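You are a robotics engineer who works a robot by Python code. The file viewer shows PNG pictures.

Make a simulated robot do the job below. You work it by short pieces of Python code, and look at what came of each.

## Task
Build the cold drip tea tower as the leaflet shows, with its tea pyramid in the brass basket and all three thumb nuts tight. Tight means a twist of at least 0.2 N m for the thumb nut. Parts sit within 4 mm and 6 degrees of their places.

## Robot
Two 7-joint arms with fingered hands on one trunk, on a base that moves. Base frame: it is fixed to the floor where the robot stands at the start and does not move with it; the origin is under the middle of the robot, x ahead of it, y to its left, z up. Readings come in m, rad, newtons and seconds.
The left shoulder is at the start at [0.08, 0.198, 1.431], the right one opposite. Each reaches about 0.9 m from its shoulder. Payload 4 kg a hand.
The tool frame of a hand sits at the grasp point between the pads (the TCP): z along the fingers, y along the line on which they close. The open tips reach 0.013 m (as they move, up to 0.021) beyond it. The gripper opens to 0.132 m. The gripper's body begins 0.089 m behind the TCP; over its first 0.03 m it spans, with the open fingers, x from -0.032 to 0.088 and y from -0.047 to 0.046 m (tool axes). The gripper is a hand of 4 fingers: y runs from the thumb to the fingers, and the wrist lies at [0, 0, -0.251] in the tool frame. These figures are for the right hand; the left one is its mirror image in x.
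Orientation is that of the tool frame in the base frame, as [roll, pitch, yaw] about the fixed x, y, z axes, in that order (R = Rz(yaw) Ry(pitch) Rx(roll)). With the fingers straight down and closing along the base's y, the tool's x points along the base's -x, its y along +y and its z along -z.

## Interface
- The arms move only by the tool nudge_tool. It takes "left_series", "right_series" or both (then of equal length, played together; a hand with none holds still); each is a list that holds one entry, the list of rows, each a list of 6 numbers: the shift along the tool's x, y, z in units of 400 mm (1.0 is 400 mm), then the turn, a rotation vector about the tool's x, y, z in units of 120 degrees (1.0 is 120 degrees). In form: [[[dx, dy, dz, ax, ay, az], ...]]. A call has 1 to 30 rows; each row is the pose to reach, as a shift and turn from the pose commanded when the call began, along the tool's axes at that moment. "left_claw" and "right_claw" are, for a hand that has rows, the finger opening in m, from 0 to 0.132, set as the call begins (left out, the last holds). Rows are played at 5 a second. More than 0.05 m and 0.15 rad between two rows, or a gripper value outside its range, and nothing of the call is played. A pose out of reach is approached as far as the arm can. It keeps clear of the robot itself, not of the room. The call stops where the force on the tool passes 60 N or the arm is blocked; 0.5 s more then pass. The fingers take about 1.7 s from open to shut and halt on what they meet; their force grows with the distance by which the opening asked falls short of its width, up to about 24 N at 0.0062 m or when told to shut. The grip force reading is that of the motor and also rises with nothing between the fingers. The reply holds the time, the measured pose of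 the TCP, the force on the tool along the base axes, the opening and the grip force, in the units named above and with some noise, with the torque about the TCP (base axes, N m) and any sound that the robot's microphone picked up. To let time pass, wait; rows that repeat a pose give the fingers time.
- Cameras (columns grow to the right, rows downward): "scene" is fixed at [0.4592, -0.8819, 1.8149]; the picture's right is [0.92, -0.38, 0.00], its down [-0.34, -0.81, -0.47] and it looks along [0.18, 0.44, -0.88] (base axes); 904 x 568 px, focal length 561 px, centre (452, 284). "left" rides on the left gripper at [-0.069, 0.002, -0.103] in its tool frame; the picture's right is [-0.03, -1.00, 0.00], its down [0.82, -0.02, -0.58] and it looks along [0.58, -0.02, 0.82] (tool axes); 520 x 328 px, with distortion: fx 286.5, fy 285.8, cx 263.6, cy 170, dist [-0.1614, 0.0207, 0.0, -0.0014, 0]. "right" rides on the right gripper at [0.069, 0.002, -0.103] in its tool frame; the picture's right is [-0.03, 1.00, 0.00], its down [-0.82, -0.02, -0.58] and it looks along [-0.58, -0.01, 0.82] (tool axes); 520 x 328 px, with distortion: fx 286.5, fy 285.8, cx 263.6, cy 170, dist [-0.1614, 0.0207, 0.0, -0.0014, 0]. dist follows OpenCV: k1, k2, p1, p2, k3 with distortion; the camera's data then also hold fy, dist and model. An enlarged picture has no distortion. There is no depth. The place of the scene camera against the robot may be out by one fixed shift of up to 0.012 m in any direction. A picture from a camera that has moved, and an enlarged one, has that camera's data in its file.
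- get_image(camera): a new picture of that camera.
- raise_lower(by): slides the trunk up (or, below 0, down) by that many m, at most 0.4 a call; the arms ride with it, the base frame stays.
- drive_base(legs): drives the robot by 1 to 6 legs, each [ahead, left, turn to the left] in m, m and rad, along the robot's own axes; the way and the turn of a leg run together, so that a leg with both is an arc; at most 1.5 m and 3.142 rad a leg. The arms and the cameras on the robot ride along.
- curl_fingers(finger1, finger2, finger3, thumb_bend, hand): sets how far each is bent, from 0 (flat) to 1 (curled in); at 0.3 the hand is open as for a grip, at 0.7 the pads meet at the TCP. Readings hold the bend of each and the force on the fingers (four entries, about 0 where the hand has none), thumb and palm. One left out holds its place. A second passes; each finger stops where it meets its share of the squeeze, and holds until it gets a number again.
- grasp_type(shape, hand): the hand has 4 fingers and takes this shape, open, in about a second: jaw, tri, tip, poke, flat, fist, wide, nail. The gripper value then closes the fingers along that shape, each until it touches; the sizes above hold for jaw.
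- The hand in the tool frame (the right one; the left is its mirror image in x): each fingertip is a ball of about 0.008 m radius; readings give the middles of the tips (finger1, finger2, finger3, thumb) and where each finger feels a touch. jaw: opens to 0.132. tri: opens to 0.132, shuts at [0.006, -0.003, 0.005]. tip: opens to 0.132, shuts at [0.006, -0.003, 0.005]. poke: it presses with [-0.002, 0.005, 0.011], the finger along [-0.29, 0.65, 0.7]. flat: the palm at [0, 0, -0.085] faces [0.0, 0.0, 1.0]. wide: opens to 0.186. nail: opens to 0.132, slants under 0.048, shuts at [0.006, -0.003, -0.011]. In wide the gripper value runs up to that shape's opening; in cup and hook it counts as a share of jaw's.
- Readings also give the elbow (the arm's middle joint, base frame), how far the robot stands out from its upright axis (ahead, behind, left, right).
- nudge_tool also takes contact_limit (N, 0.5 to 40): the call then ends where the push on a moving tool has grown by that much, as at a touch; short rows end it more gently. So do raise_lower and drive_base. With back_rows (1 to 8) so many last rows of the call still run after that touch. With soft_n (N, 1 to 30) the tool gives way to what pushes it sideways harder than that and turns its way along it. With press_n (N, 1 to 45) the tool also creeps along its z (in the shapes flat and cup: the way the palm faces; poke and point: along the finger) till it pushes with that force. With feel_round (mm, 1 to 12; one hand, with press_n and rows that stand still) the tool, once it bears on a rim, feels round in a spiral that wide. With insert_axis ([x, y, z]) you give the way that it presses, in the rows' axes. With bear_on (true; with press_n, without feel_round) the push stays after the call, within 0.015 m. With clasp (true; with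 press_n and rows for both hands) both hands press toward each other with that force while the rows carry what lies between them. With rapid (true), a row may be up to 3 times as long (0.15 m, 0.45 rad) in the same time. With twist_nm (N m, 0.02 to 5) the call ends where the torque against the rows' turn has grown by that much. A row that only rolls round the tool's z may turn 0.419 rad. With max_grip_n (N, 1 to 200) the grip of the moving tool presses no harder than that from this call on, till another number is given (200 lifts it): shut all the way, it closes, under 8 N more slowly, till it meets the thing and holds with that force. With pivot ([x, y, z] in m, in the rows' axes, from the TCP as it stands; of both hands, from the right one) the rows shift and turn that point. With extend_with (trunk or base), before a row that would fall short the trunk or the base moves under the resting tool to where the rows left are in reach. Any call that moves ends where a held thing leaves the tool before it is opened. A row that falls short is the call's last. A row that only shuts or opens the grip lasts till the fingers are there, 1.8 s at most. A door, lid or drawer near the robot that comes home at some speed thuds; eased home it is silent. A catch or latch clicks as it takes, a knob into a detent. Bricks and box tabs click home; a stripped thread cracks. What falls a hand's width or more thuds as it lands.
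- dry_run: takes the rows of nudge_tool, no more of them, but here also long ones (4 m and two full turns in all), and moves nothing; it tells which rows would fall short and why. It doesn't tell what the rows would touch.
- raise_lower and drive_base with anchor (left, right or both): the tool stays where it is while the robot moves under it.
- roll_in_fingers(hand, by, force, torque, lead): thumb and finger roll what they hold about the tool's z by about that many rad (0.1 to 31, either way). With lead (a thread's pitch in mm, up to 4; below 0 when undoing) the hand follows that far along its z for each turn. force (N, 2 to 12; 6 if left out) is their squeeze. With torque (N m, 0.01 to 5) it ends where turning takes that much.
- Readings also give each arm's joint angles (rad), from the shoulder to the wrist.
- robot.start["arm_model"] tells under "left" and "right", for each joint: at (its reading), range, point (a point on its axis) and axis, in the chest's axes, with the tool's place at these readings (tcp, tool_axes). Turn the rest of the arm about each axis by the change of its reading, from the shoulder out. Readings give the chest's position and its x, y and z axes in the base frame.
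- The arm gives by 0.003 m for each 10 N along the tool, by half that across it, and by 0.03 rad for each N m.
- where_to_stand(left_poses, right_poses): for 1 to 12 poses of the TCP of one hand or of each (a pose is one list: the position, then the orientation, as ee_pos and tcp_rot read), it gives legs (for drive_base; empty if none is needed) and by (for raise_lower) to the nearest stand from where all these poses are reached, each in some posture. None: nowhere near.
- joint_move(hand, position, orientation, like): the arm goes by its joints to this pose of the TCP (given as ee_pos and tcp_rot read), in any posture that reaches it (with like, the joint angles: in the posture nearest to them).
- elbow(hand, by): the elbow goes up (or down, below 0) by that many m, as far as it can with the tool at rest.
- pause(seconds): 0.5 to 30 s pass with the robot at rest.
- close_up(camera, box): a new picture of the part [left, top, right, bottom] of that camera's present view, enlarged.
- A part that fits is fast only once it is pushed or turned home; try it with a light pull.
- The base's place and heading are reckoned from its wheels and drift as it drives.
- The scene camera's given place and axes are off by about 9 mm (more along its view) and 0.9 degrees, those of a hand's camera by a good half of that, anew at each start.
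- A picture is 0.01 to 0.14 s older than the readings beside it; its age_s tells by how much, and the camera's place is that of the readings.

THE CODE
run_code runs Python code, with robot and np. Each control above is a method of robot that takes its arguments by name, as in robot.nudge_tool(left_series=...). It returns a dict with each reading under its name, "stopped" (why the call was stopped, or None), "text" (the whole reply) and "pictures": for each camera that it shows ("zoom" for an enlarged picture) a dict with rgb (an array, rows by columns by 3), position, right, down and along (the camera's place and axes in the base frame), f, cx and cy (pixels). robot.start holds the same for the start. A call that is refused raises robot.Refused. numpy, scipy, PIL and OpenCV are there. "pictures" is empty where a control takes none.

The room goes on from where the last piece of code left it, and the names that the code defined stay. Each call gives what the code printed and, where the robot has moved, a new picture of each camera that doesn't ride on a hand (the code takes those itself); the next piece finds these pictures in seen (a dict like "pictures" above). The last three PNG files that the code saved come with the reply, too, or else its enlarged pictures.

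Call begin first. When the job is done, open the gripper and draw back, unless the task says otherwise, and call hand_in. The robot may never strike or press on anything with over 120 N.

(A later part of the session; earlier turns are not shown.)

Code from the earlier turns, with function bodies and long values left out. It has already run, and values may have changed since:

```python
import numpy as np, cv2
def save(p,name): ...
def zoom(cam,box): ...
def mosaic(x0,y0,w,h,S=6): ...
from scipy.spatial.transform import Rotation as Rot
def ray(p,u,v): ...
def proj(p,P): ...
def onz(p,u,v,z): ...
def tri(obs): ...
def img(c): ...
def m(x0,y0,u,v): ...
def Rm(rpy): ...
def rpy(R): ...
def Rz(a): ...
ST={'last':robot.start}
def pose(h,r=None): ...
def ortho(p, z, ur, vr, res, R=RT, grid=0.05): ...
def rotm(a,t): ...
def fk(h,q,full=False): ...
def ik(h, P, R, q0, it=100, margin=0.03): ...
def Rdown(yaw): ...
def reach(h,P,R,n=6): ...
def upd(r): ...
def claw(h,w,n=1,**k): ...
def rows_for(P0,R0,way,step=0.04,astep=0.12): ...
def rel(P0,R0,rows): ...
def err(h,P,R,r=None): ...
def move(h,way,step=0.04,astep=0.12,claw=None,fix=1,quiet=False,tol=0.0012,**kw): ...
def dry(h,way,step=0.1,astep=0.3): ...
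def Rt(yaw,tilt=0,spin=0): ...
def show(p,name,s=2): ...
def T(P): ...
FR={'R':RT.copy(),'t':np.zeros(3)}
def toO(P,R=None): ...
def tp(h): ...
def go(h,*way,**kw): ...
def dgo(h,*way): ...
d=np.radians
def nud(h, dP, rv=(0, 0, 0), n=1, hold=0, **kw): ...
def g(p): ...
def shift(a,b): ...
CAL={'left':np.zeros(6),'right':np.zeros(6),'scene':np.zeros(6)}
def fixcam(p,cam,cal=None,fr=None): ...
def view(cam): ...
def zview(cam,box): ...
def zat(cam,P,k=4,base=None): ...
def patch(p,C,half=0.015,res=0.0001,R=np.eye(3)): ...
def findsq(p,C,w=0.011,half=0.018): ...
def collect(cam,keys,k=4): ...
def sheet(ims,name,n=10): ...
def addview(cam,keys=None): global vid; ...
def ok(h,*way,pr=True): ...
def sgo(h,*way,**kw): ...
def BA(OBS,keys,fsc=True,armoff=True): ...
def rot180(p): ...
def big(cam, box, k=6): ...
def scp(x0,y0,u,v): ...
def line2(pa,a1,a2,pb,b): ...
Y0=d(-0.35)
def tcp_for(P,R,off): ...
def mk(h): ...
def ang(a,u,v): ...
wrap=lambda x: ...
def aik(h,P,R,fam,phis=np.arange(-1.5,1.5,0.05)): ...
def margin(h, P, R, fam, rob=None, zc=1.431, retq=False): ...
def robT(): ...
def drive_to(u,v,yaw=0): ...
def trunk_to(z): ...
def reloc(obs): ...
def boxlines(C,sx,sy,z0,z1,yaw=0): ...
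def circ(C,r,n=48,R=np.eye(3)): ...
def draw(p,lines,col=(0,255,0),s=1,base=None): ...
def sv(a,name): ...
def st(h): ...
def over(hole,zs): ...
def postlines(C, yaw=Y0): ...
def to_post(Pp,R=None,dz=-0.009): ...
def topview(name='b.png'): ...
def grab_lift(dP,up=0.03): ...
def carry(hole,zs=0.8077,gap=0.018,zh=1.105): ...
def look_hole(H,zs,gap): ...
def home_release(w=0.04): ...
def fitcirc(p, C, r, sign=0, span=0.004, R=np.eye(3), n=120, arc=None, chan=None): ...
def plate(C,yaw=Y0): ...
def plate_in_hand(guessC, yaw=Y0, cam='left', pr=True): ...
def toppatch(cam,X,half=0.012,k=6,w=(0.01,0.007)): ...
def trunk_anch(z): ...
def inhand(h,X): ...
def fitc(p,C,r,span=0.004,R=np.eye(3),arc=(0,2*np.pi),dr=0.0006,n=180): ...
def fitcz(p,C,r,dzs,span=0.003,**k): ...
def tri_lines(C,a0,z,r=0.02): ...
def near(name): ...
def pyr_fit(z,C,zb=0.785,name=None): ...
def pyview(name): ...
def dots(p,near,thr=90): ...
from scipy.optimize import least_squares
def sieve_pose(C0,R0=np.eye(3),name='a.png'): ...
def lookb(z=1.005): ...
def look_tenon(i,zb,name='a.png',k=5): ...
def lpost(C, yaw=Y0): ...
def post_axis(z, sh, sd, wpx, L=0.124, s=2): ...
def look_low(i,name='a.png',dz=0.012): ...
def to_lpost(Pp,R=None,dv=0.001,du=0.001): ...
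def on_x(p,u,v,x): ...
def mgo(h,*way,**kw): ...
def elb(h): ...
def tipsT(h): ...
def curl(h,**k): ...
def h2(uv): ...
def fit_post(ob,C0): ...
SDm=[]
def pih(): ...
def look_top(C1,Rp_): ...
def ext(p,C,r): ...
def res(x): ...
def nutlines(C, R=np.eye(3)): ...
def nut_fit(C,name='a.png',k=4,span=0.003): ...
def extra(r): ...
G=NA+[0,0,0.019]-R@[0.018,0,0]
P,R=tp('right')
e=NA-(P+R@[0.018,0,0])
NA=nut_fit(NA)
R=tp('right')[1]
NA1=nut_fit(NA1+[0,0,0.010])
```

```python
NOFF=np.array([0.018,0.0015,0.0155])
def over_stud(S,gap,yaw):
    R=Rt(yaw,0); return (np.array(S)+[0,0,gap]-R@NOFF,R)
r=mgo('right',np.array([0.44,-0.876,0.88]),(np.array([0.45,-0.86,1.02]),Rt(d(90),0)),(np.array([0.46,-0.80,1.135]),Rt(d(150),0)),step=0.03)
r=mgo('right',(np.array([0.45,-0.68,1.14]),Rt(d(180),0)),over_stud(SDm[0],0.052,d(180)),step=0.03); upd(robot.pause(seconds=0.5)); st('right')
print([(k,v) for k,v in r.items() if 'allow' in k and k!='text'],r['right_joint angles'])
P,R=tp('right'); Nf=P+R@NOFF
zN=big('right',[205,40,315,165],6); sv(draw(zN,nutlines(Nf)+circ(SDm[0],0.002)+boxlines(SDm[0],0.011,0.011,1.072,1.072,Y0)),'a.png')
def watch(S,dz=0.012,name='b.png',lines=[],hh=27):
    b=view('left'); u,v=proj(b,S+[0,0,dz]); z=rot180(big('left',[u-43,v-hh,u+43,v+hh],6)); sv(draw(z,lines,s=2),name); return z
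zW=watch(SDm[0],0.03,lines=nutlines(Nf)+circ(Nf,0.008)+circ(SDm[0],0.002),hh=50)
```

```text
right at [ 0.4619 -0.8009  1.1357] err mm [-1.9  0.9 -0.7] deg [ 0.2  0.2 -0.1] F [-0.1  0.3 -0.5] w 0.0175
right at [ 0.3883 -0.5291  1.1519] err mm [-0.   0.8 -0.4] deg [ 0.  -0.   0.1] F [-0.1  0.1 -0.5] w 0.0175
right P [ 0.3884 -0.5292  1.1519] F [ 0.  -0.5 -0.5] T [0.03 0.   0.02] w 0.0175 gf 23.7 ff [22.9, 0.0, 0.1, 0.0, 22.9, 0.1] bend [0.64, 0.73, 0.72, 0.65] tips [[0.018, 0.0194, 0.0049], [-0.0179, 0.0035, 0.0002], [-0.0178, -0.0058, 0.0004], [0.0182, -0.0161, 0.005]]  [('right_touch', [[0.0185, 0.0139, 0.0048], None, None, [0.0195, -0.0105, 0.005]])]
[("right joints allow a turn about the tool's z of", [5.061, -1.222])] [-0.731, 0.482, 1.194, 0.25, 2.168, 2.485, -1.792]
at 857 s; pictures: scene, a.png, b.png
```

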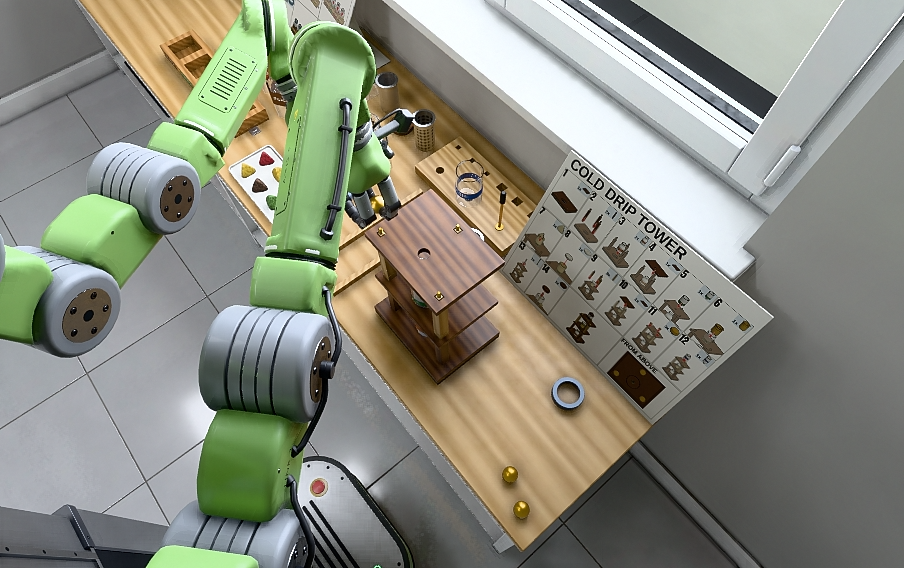

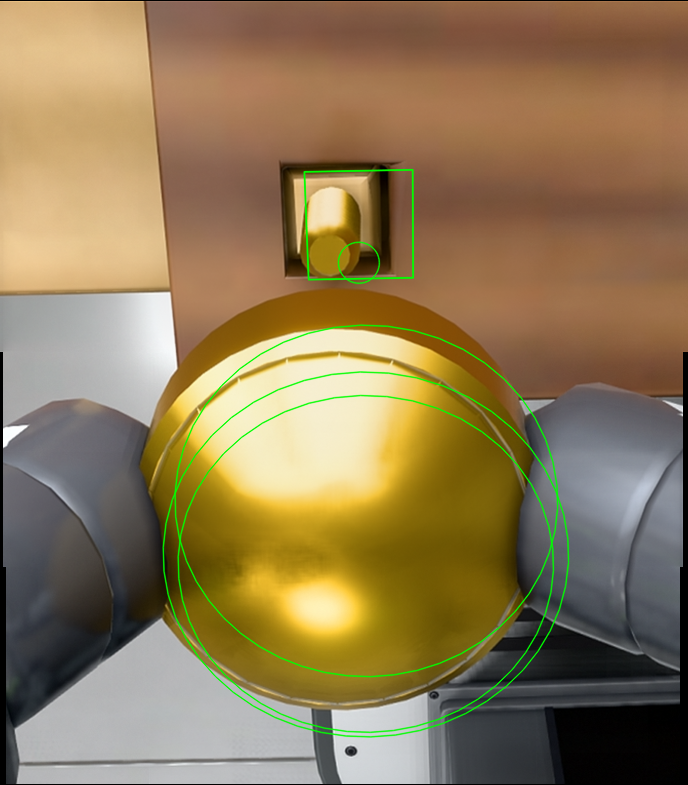

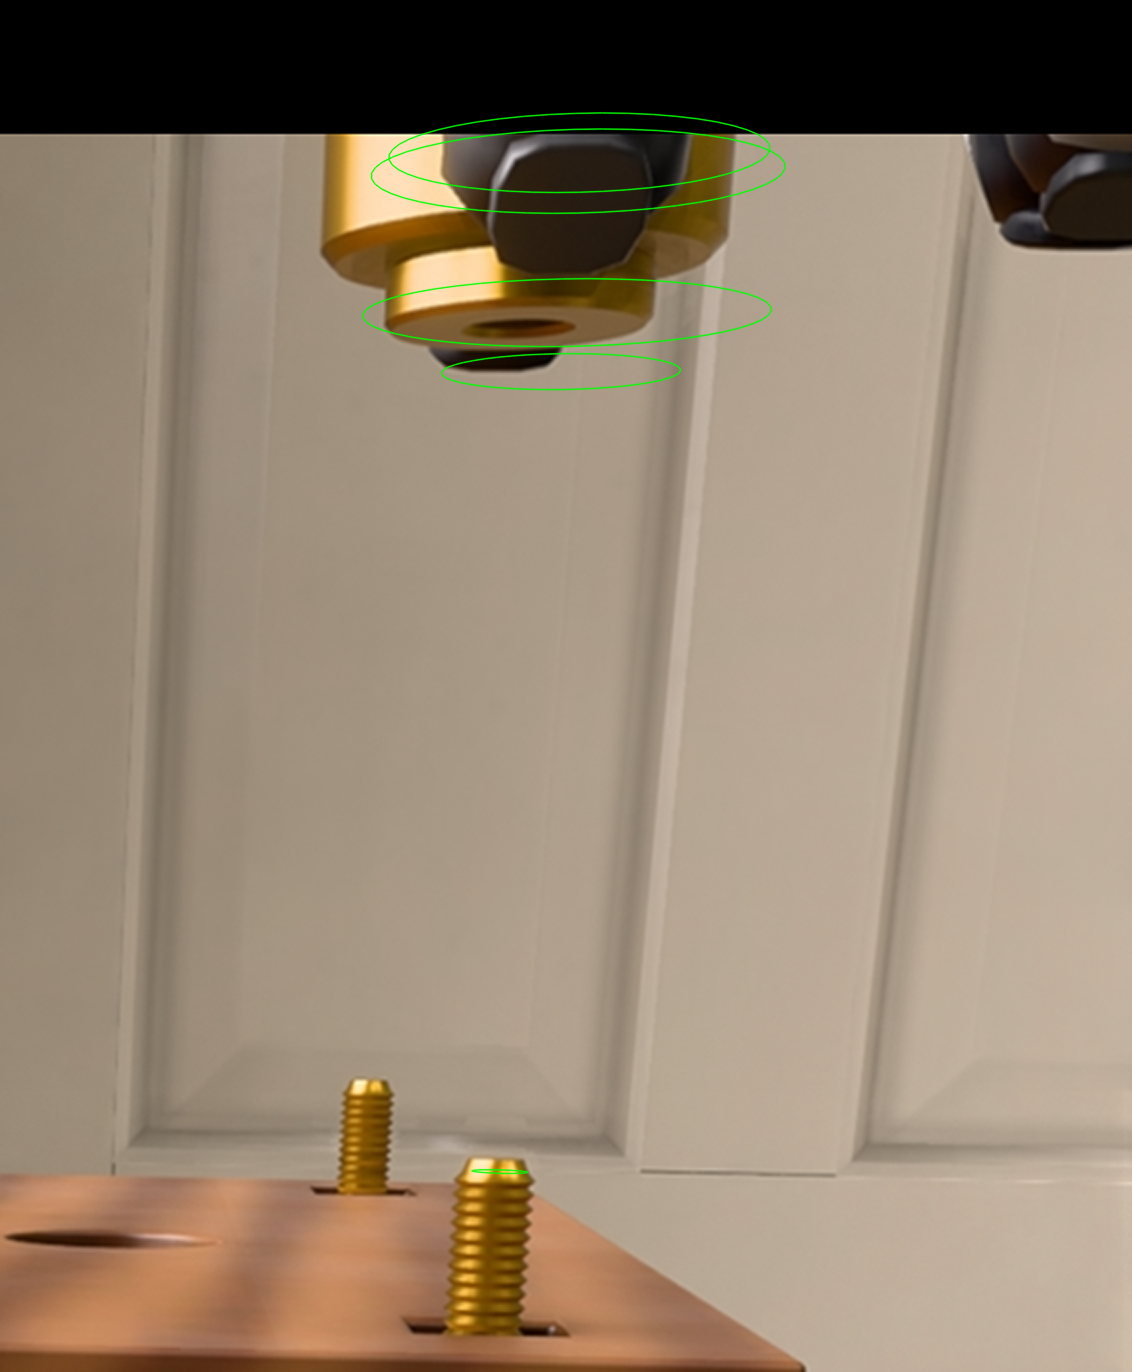

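```python
r=robot.get_image(camera='right'); print([k for k in r if k not in('text',)][:12])
def camT(p): 
    T=np.eye(4); T[:3,:3]=np.array([p['right'],p['down'],p['along']]).T; T[:3,3]=p['position']; return T
def toolT(h):
    T=np.eye(4); P,R=tp(h); T[:3,:3]=R; T[:3,3]=P; return T
MT={}
Ms={'right':[],'left':[]}
for k in range(14):
    upd(robot.pause(seconds=0.5))
    for h in Ms: Ms[h].append(np.linalg.inv(toolT(h))@camT(view(h)))
for h in Ms:
    M=np.array(Ms[h]); T=np.eye(4); T[:3,3]=M[:,:3,3].mean(0); T[:3,:3]=Rot.from_matrix(M[:,:3,:3]).mean().as_matrix(); MT[h]=T
    print(h,T[:3,3],M[:,:3,3].std(0)*1000,np.degrees(np.std([Rot.from_matrix(T[:3,:3].T@m[:3,:3]).as_rotvec() for m in M],0)))
def intool(p,h):
    q=dict(p); T=MT[h]; q.update(position=T[:3,3],right=T[:3,0],down=T[:3,1],along=T[:3,2]); return q
st('right')
```

```text
['stopped', 'taken', 'pictures']
right [ 0.0715  0.0034 -0.1001] [0.0105 0.0334 0.0001] [0.0016 0.0021 0.0024]
left [-0.0697 -0.0007 -0.1104] [0.0198 0.0091 0.0139] [0.0013 0.0003 0.0007]
right P [ 0.3884 -0.5291  1.1519] F [ 0.3  0.2 -0.1] T [0.01 0.01 0.04] w 0.0175 gf 24.2 ff [23.3, 0.1, 0.0, 0.0, 23.3, 0.0] bend [0.64, 0.73, 0.72, 0.65] tips [[0.018, 0.0194, 0.0049], [-0.0179, 0.0035, 0.0002], [-0.0178, -0.0058, 0.0004], [0.0182, -0.0161, 0.005]]  [('right_touch', [[0.0182, 0.0144, 0.0053], None, None, [0.02, -0.0108, 0.0055]])]
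at 865 s; pictures: scene
```

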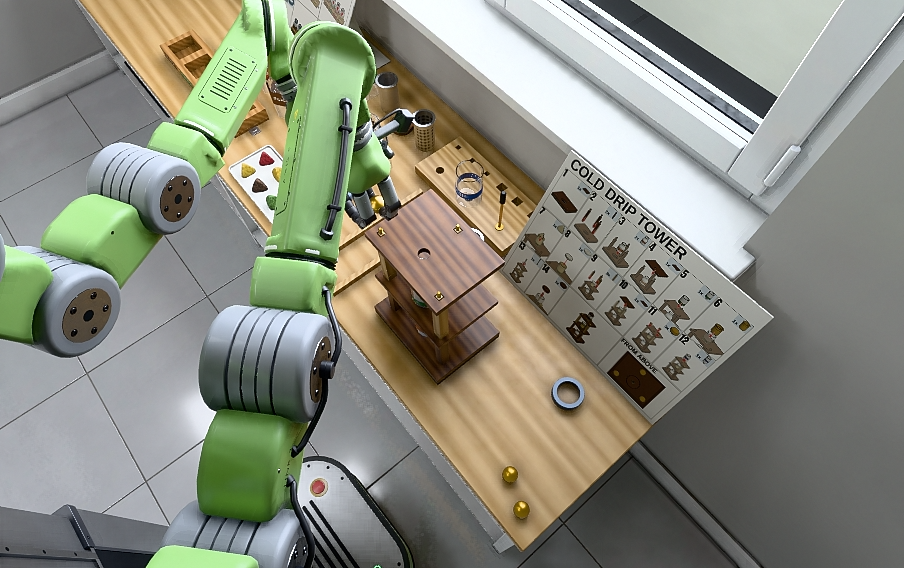

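```python
Ms={'right':[],'left':[]}
for k in range(16):
    s_=0.002*(1 if k%2==0 else -1)
    r=upd(robot.nudge_tool(right_series=[[[0,0,-s_/0.4,0,0,0]]*2],left_series=[[[0,0,-s_/0.4,0,0,0]]*2])); upd(robot.pause(seconds=0.5))
    for h in Ms: Ms[h].append(np.linalg.inv(toolT(h))@camT(view(h)))
for h in Ms:
    M=np.array(Ms[h]); T=np.eye(4); T[:3,3]=M[:,:3,3].mean(0); T[:3,:3]=Rot.from_matrix(M[:,:3,:3]).mean().as_matrix(); MT[h]=T
    print(h,T[:3,3],M[:,:3,3].std(0)*1000,np.degrees(np.std([Rot.from_matrix(T[:3,:3].T@m[:3,:3]).as_rotvec() for m in M],0)),CAL[h])
def toolpose(p,h):
    T=camT(p)@np.linalg.inv(MT[h]); return T[:3,3],T[:3,:3]
zt=intool(zN,'right')
def res(x):
    Rn=Rot.from_rotvec([x[3],x[4],0]).as_matrix()@np.diag([1,-1,-1.])
    def e_(h,r): 
        uv=proj(zt,np.array([a for a,b in circ(x[:3]+Rn@[0,0,h],r,360,R=Rn)])); return uv[:,0].min(),uv[:,0].max(),uv[:,1].min(),uv[:,1].max()
    a=e_(0.013,0.0125); b=e_(0.0119,0.0136); c=e_(0.0035,0.0136)
    return np.r_[a[2]-354,a[3]-705,b[2]-329,c[2]-289,b[0]-140,(a[0]+a[1])/2-341,x[3]*200,x[4]*50]
s=least_squares(res,[0.018,0,0.015,0,0],x_scale=0.001); print(s.x[:3]*1000,np.degrees(s.x[3:]),s.fun.round(1))
```

```text
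right [ 0.0703  0.0041 -0.1009] [0.671  0.7986 0.5381] [0.0458 0.0481 0.0408] [ 0.003  -0.0021  0.0021 -0.0051 -0.0015 -0.0038]
left [-0.069   0.0011 -0.1085] [0.955  0.7721 0.8532] [0.0717 0.0639 0.0501] [ 0.0012  0.003  -0.0041  0.0051  0.0028 -0.0032]
[18.861   0.8743 14.799 ] [-0.0621 -1.8446] [-0.6 -1.   1.1  0.4 -1.9  1.9 -0.2 -1.6]
at 885 s; pictures: scene
```

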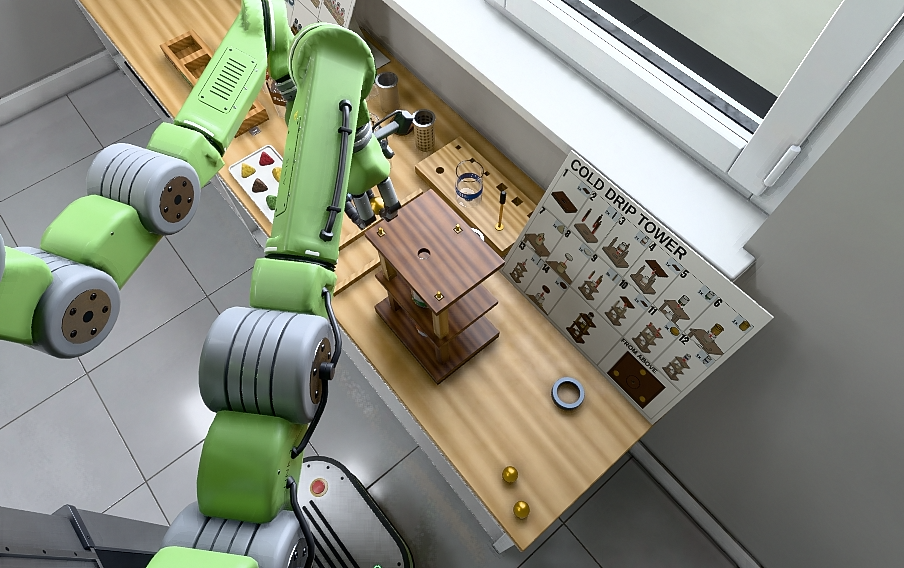

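```python
PV=np.array([0.0188,0.0011,0.0])
def turn(ang,dz=0.0,step=0.14,hold=1,h='right',pv=None,dxy=(0,0),**kw):
    # ang>0: clockwise seen from above (about the tool's z); dz>0: down
    pv=PV if pv is None else pv
    n=max(1,int(np.ceil(abs(ang)/step))); r=None
    k=int(np.ceil(n/(30-hold))); m=int(np.ceil(n/k))
    for j in range(k):
        rows=[[dxy[0]/k*i/m/0.4,dxy[1]/k*i/m/0.4,dz/k*i/m/0.4,0,0,ang/k*i/m/d(120)] for i in range(1,m+1)]
        if j==k-1: rows+=[rows[-1]]*hold
        r=upd(robot.nudge_tool(**{h+'_series':[rows]},pivot=[float(x) for x in pv],**kw))
        if r['stopped'] or extra(r): print('  !',extra(r) or r['stopped'])
        if r['stopped']: break
    return r
def yaw_of(h='right'):
    R=tp(h)[1]; return np.degrees(np.arctan2(-R[1,0],-R[0,0]))
def nstate(h='right'):
    r=ST['last']; P,R=tp(h); F=FR['R'].T@r[h+'_ft_force']; T=FR['R'].T@r[h+'_ft_torque']; o=R@PV
    Tn=T-np.cross(o,F); print('axis',(P+o).round(4),'yaw',yaw_of(h).round(1),'q7',r[h+'_joint angles'][6],'F',F.round(1),'Tz nut',Tn[2].round(3),'T',T.round(2),'ff',r[h+'_finger forces'][0],r[h+'_finger forces'][4],extra(r)); return Tn[2]
S0=SDm[0]+[0.0007,0.0025,0]
P,R=tp('right'); nud('right',S0+[0,0,0.010]-(P+R@[0.0188,0.0011,0.0148]),n=6,hold=2,contact_limit=3); nstate()
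def wcrop(S,dz=0.012):
    z=rot180(zat('left',S+[0,0,dz],6)); return z
ims=[wcrop(SDm[0])['rgb']]
turn(d(-45)); nstate(); ims.append(wcrop(SDm[0])['rgb'])
for a in (135,90,90):
    turn(d(a)); nstate(); ims.append(wcrop(SDm[0])['rgb'])
turn(d(-270)); nstate(); ims.append(wcrop(SDm[0])['rgb'])
sv(np.concatenate([np.concatenate(ims[:3],1),np.concatenate(ims[3:],1)],0),'a.png')
```

```text
axis [ 0.4061 -0.5281  1.1091] yaw 179.9 q7 -1.717 F [-0.5 -0.  -0.3] Tz nut 0.001 T [-0.03 -0.01  0.  ] ff 23.6 23.6 
axis [ 0.4076 -0.5287  1.11  ] yaw -135.1 q7 -2.492 F [ 0.5 -0.1 -0.9] Tz nut 0.048 T [-0.02 -0.    0.04] ff 23.6 23.5 
axis [ 0.4066 -0.5272  1.1094] yaw 89.9 q7 -0.291 F [-0.3  0.5 -0.9] Tz nut -0.015 T [ 0.05 -0.01 -0.02] ff 23.6 23.6 
axis [ 0.4077 -0.5277  1.1085] yaw -0.5 q7 1.105 F [-0.5 -0.3 -0.1] Tz nut 0.004 T [ 0.02 -0.02  0.01] ff 22.8 22.8 
axis [ 0.4064 -0.5269  1.1085] yaw -90.3 q7 2.623 F [ 0.6  0.2 -0.5] Tz nut -0.009 T [-0.02  0.02 -0.02] ff 22.8 22.9 
axis [ 0.4062 -0.5286  1.1098] yaw 180.0 q7 -1.676 F [-0.7 -0.1 -1.1] Tz nut -0.017 T [-0.01  0.03 -0.02] ff 23.4 23.5
at 906 s; pictures: scene, a.png
```

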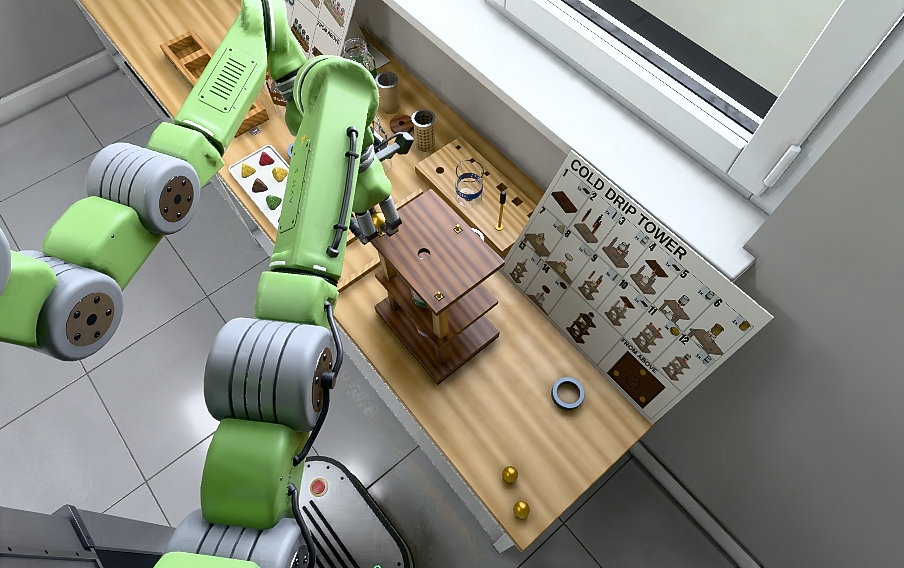

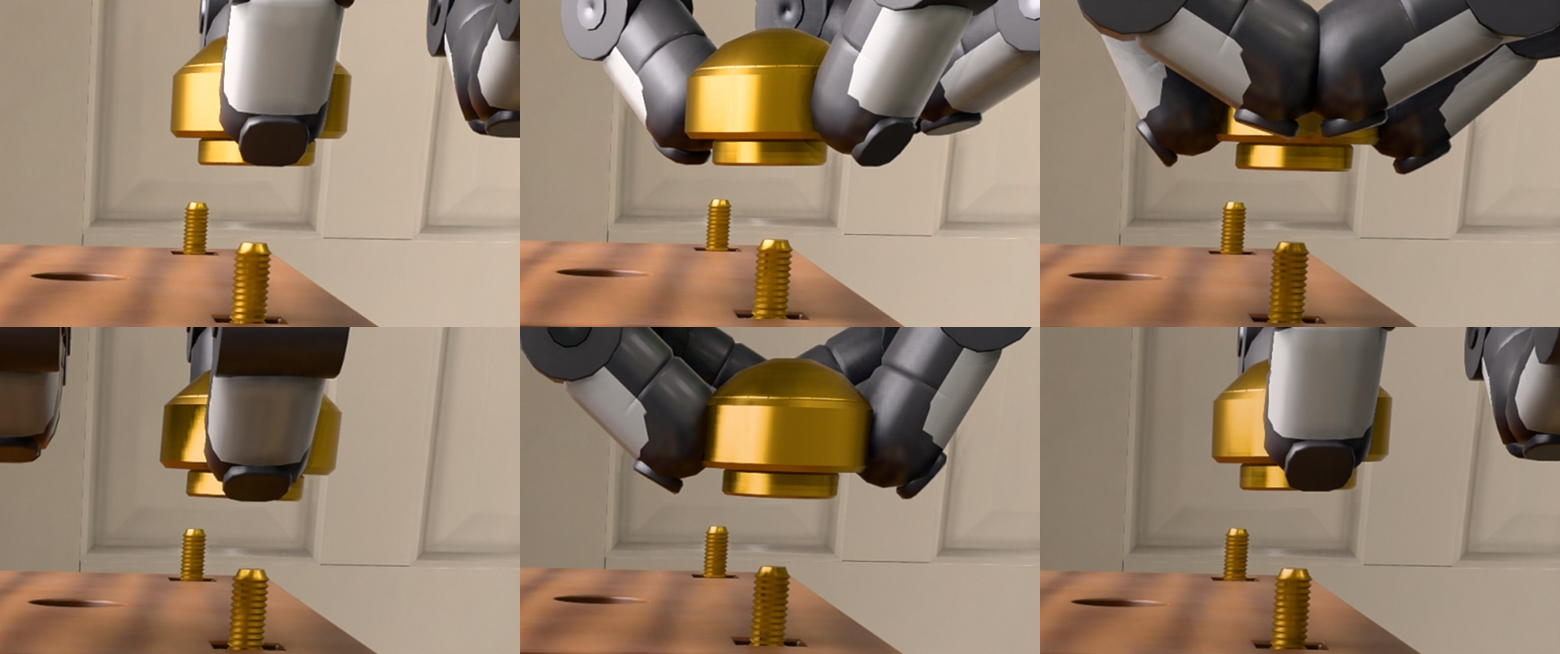

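```python
HOFF=[np.array(o) for o in [(-0.047,0.072,0),(-0.047,-0.072,0),(0.049,0,0)]]
def edge_check(i,name='a.png',box=[130,20,400,190]):
    p=zview('right',box); P,R=toolpose(p,'right'); A=P+R@PV; A[2]=1.072
    Cc=A-Rz(Y0)@HOFF[i]; sv(draw(p,plate(Cc),s=2),name); return p,Cc
p,Cc=edge_check(0); print(Cc,p['f']*2/np.linalg.norm(p['position']-SDm[0])/1000,'px/mm')
```

```text
[ 0.4533 -0.6004  1.072 ] 7.3254292928397 px/mm
at 906 s; pictures: a.png
```

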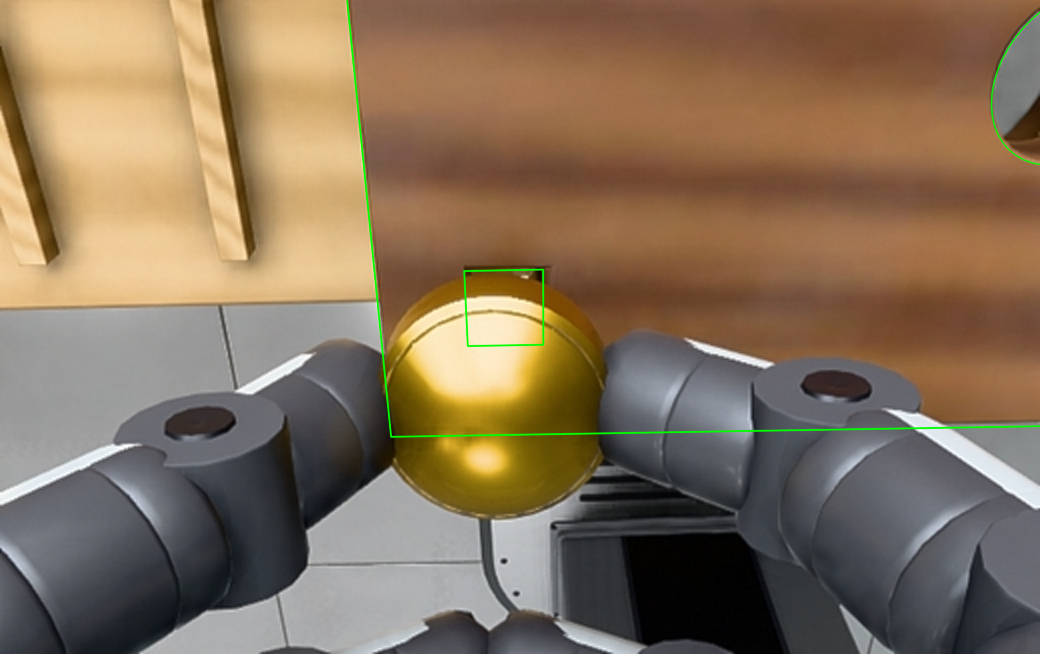

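```python
r=nud('right',[0.0002,0,-0.018],n=18,hold=1,contact_limit=3); nstate()
def wshow(i,name='b.png',dz=0.006):
    z=wcrop(SDm[i],dz); show(z,name); return z
wshow(0); edge_check(0)
```

```text
axis [ 0.4062 -0.5265  1.0912] yaw 179.7 q7 -1.669 F [-0.7  0.7 -0.5] Tz nut -0.013 T [0.   0.01 0.  ] ff 23.8 23.7
at 910 s; pictures: scene, b.png, a.png
```

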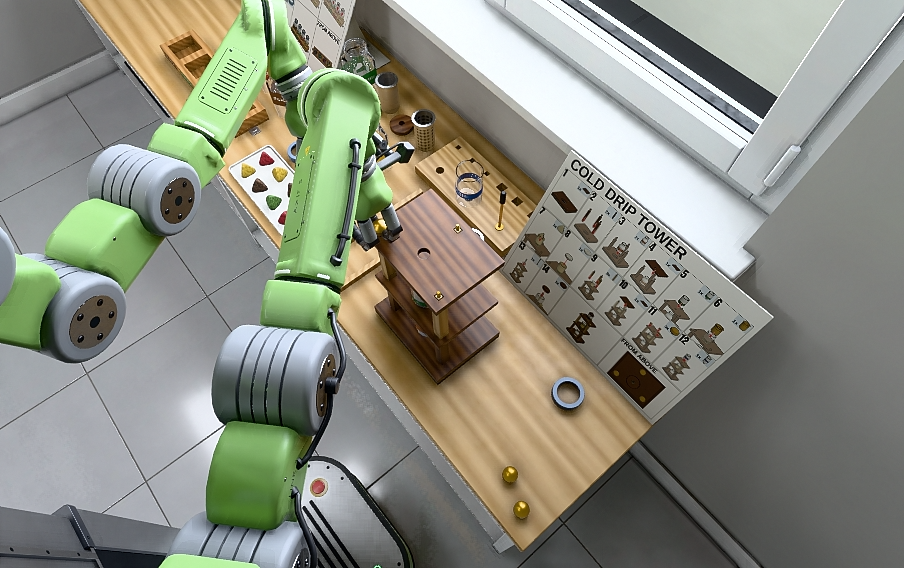

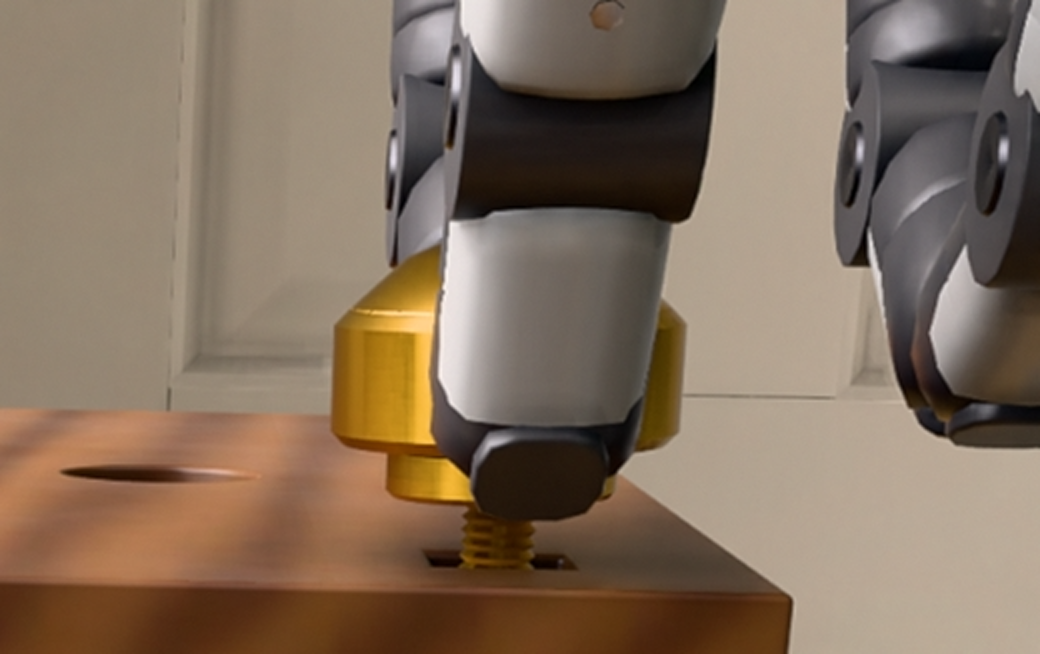

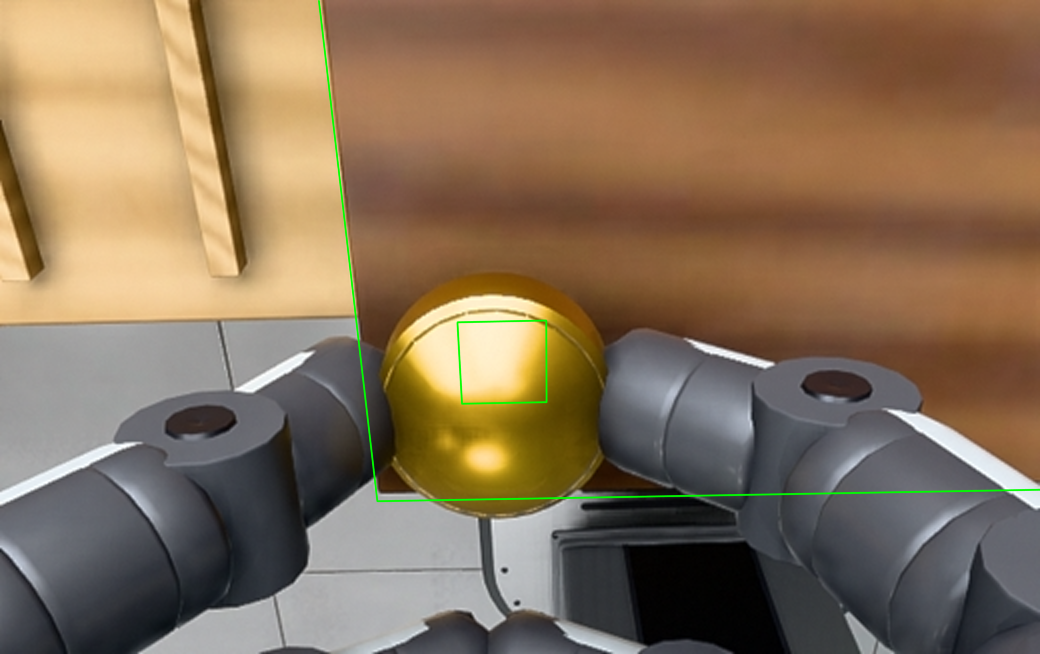

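```python
r=nud('right',[0,0,-0.006],n=12,hold=1,contact_limit=3); nstate(); wshow(0)
```

```text
! stopped in row 9 (right hand): the force on the tool changed by as much as was asked; the commanded pose now lies on the row's line, as far along as the tool got stopped in row 9 (right hand): the force on the tool changed by as much as was asked; the commanded pose now lies on the row's line, as far along as the tool got
axis [ 0.407  -0.5273  1.0901] yaw 179.7 q7 -1.667 F [0.  0.7 0.7] Tz nut -0.054 T [ 0.   -0.03 -0.04] ff 24.4 24.5 stopped in row 9 (right hand): the force on the tool changed by as much as was asked; the commanded pose now lies on the row's line, as far along as the tool got
at 913 s; pictures: scene, b.png
```

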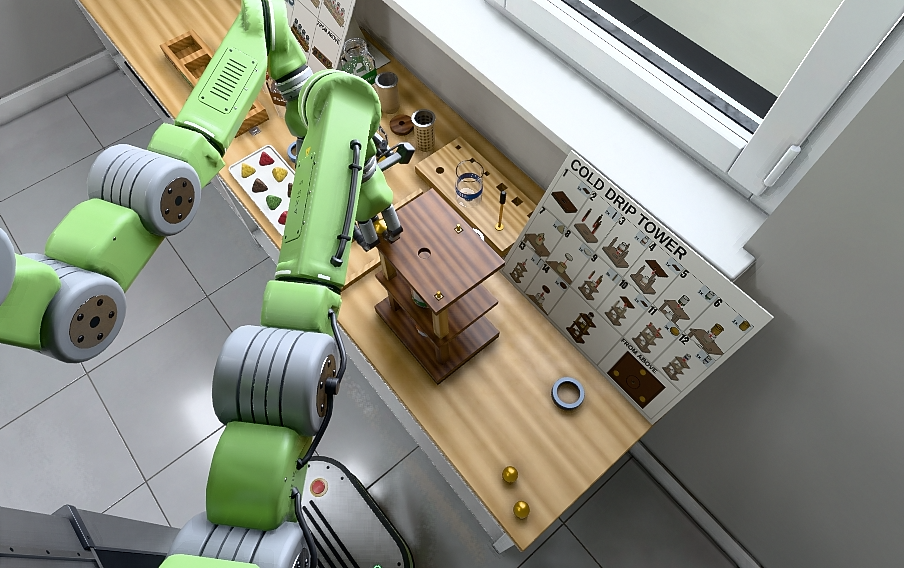

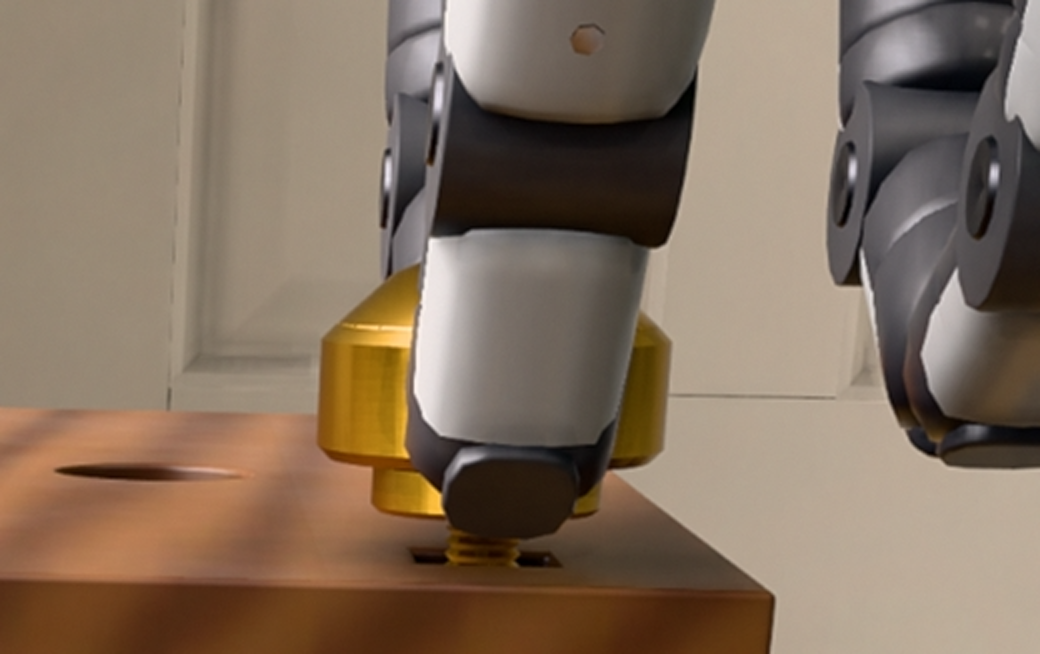

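```python
r=turn(d(-45),press_n=3,hold=2); nstate()
ims=[wcrop(SDm[0],0.0)['rgb']]
for k in range(3):
    r=turn(d(105),press_n=3,twist_nm=0.25,hold=3); nstate(); ims.append(wcrop(SDm[0],0.0)['rgb'])
    if r['stopped']: break
sv(np.concatenate(ims[:2],1),'a.png'); sv(np.concatenate(ims[-2:],1),'b.png'); print(r['text'][-400:])
```

```text
axis [ 0.407  -0.5273  1.0899] yaw -135.3 q7 -2.421 F [-0.8 -0.1  0.4] Tz nut 0.002 T [0.03 0.02 0.01] ff 0.1 1.3 
axis [ 0.4071 -0.5285  1.0865] yaw 119.6 q7 -0.677 F [-0.6 -0.8  2.5] Tz nut 0.066 T [-0.03 -0.01  0.05] ff 0.0 0.0 
axis [ 0.4061 -0.5267  1.0872] yaw 15.2 q7 0.962 F [-1.3  0.9  2. ] Tz nut 0.012 T [ 0.01  0.03 -0.01] ff 0.0 0.1 
axis [ 0.4077 -0.5283  1.0869] yaw -90.4 q7 2.531 F [0.3 1.3 3. ] Tz nut 0.024 T [0.04 0.05 0.02] ff 0.1 0.0 
 2.889, 2.531]
right_elbow: [0.3899, -0.6429, 1.2243]
right joints allow a turn about the tool's z of: [0.349, -6.109]
trunk travel left (down, up): [-0.825, 0.015]
robot x, y, heading: [0.1146, -0.6964, 0.323]
stands out: [0.623, 0.275, 0.515, 0.291]
chest position: [0.1197, -0.6928, 1.4154]
chest axes: [[0.9488, 0.3159, -0.0025], [-0.3159, 0.9488, -0.0018], [0.0018, 0.0025, 1.0]]
stops so far: 1
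at 926 s; pictures: scene, a.png, b.png
```

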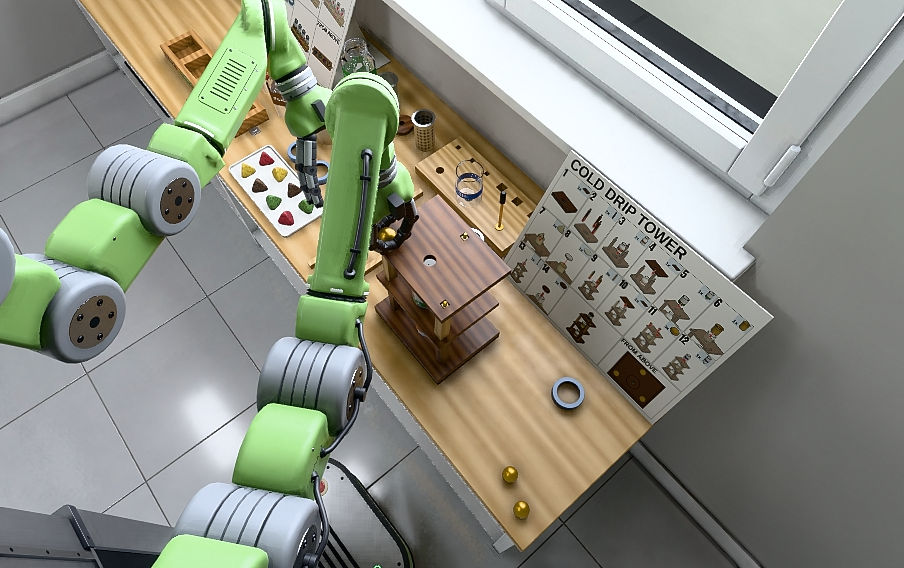

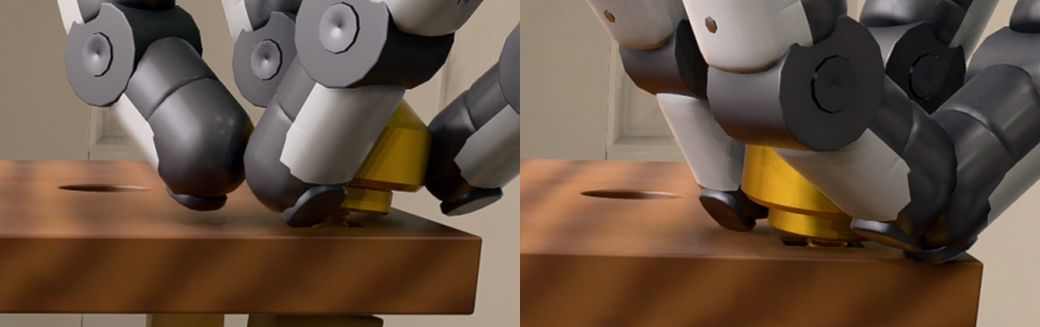

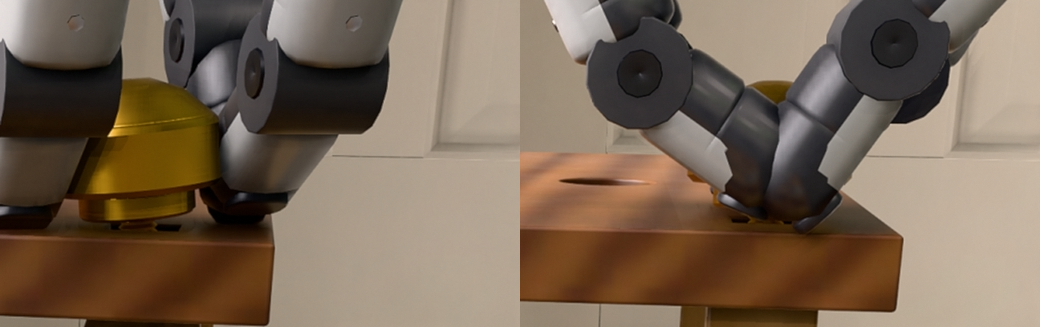

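```python
st('right'); show(rot180(view('left')),'l.png'); show(view('right'),'r.png'); save(big('scene',[350,180,520,390],5),'a.png')
```

```text
right P [ 0.4065 -0.5471  1.0869] F [0.3 1.3 3. ] T [0.04 0.05 0.02] w 0.0002 gf 24.4 ff [0.1, 0.1, 0.0, 0.1, 0.0, 0.1] bend [0.73, 0.72, 0.72, 0.7] tips [[0.0182, 0.0034, 0.0016], [-0.0179, 0.0023, 0.0034], [-0.0179, -0.004, 0.0015], [0.0188, -0.0018, 0.0037]]  []
at 926 s; pictures: l.png, r.png, a.png
```

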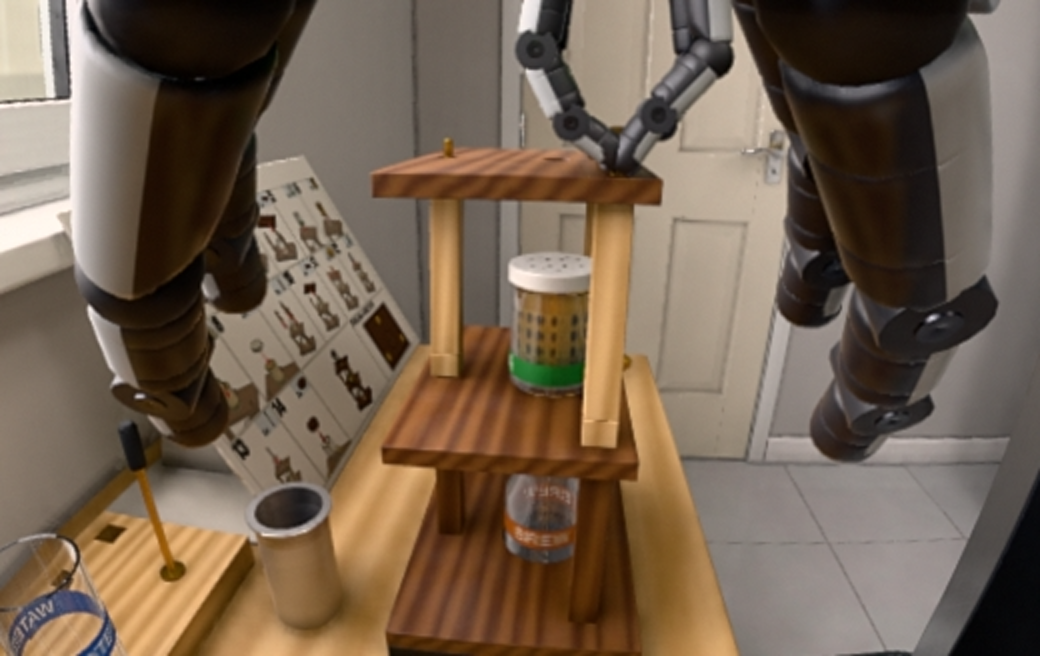

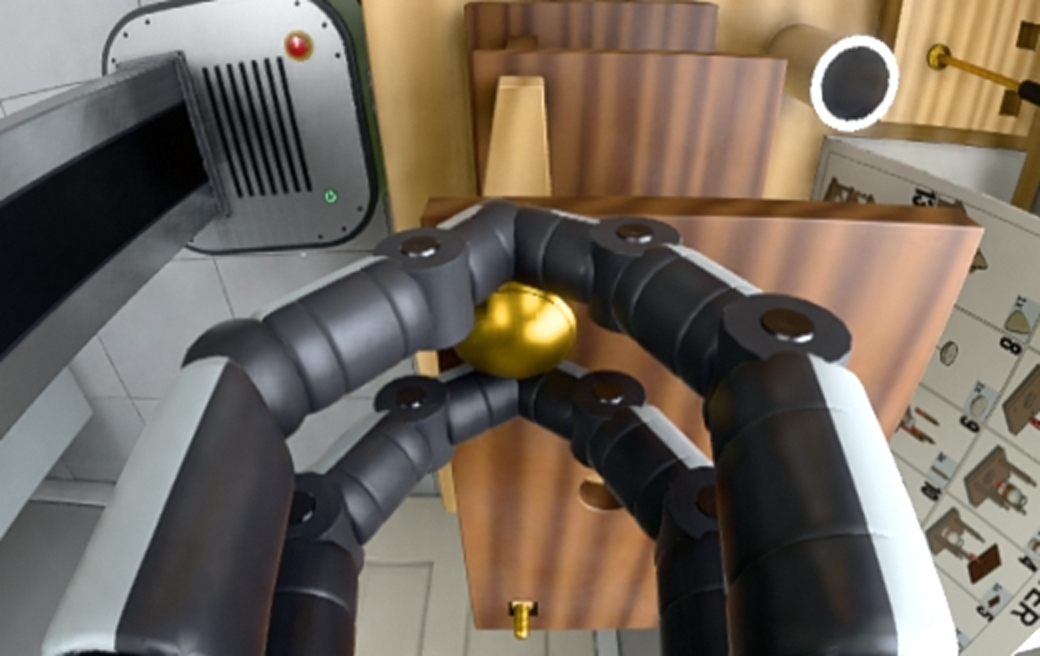

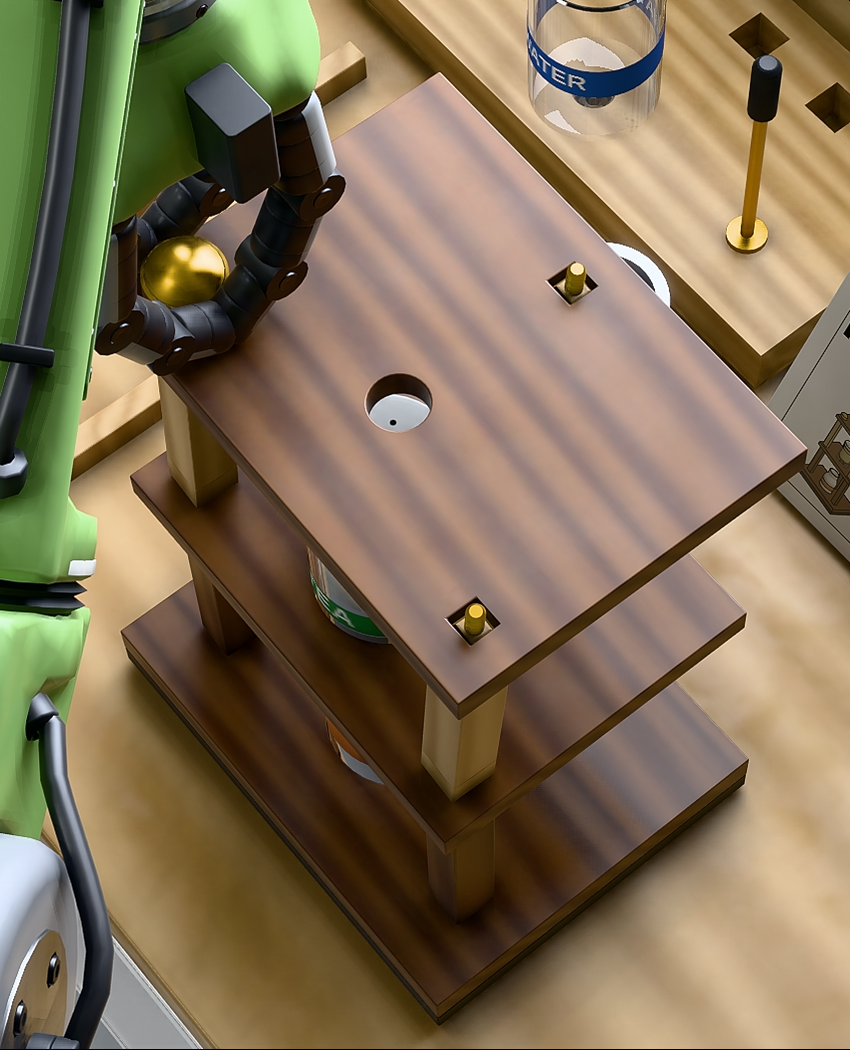

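```python
z0=zview('right',[190,110,330,200]); show(z0,'c.png')
P=tp('right')[0]; S0=np.array([0.4068,-0.5278,0])
r=nud('right',[(S0[0]-P[0]),(S0[1]-P[1])*0.9,0.001],n=12,hold=2); st('right')
wshow(0,'b.png',0.003); z0=zview('right',[190,110,330,200]); show(z0,'a.png')
```

```text
right P [ 0.4067 -0.53    1.0861] F [-0.1 -0.5 -0.5] T [-0.07 -0.02  0.  ] w 0.0002 gf 16.9 ff [0.1, 0.0, 0.1, 0.1, 0.1, 0.0] bend [0.72, 0.72, 0.72, 0.7] tips [[0.0182, 0.0034, 0.0016], [-0.0179, 0.0023, 0.0034], [-0.0185, -0.0037, 0.0024], [0.0188, -0.0018, 0.0037]]  []
at 929 s; pictures: scene, c.png, b.png, a.png
```

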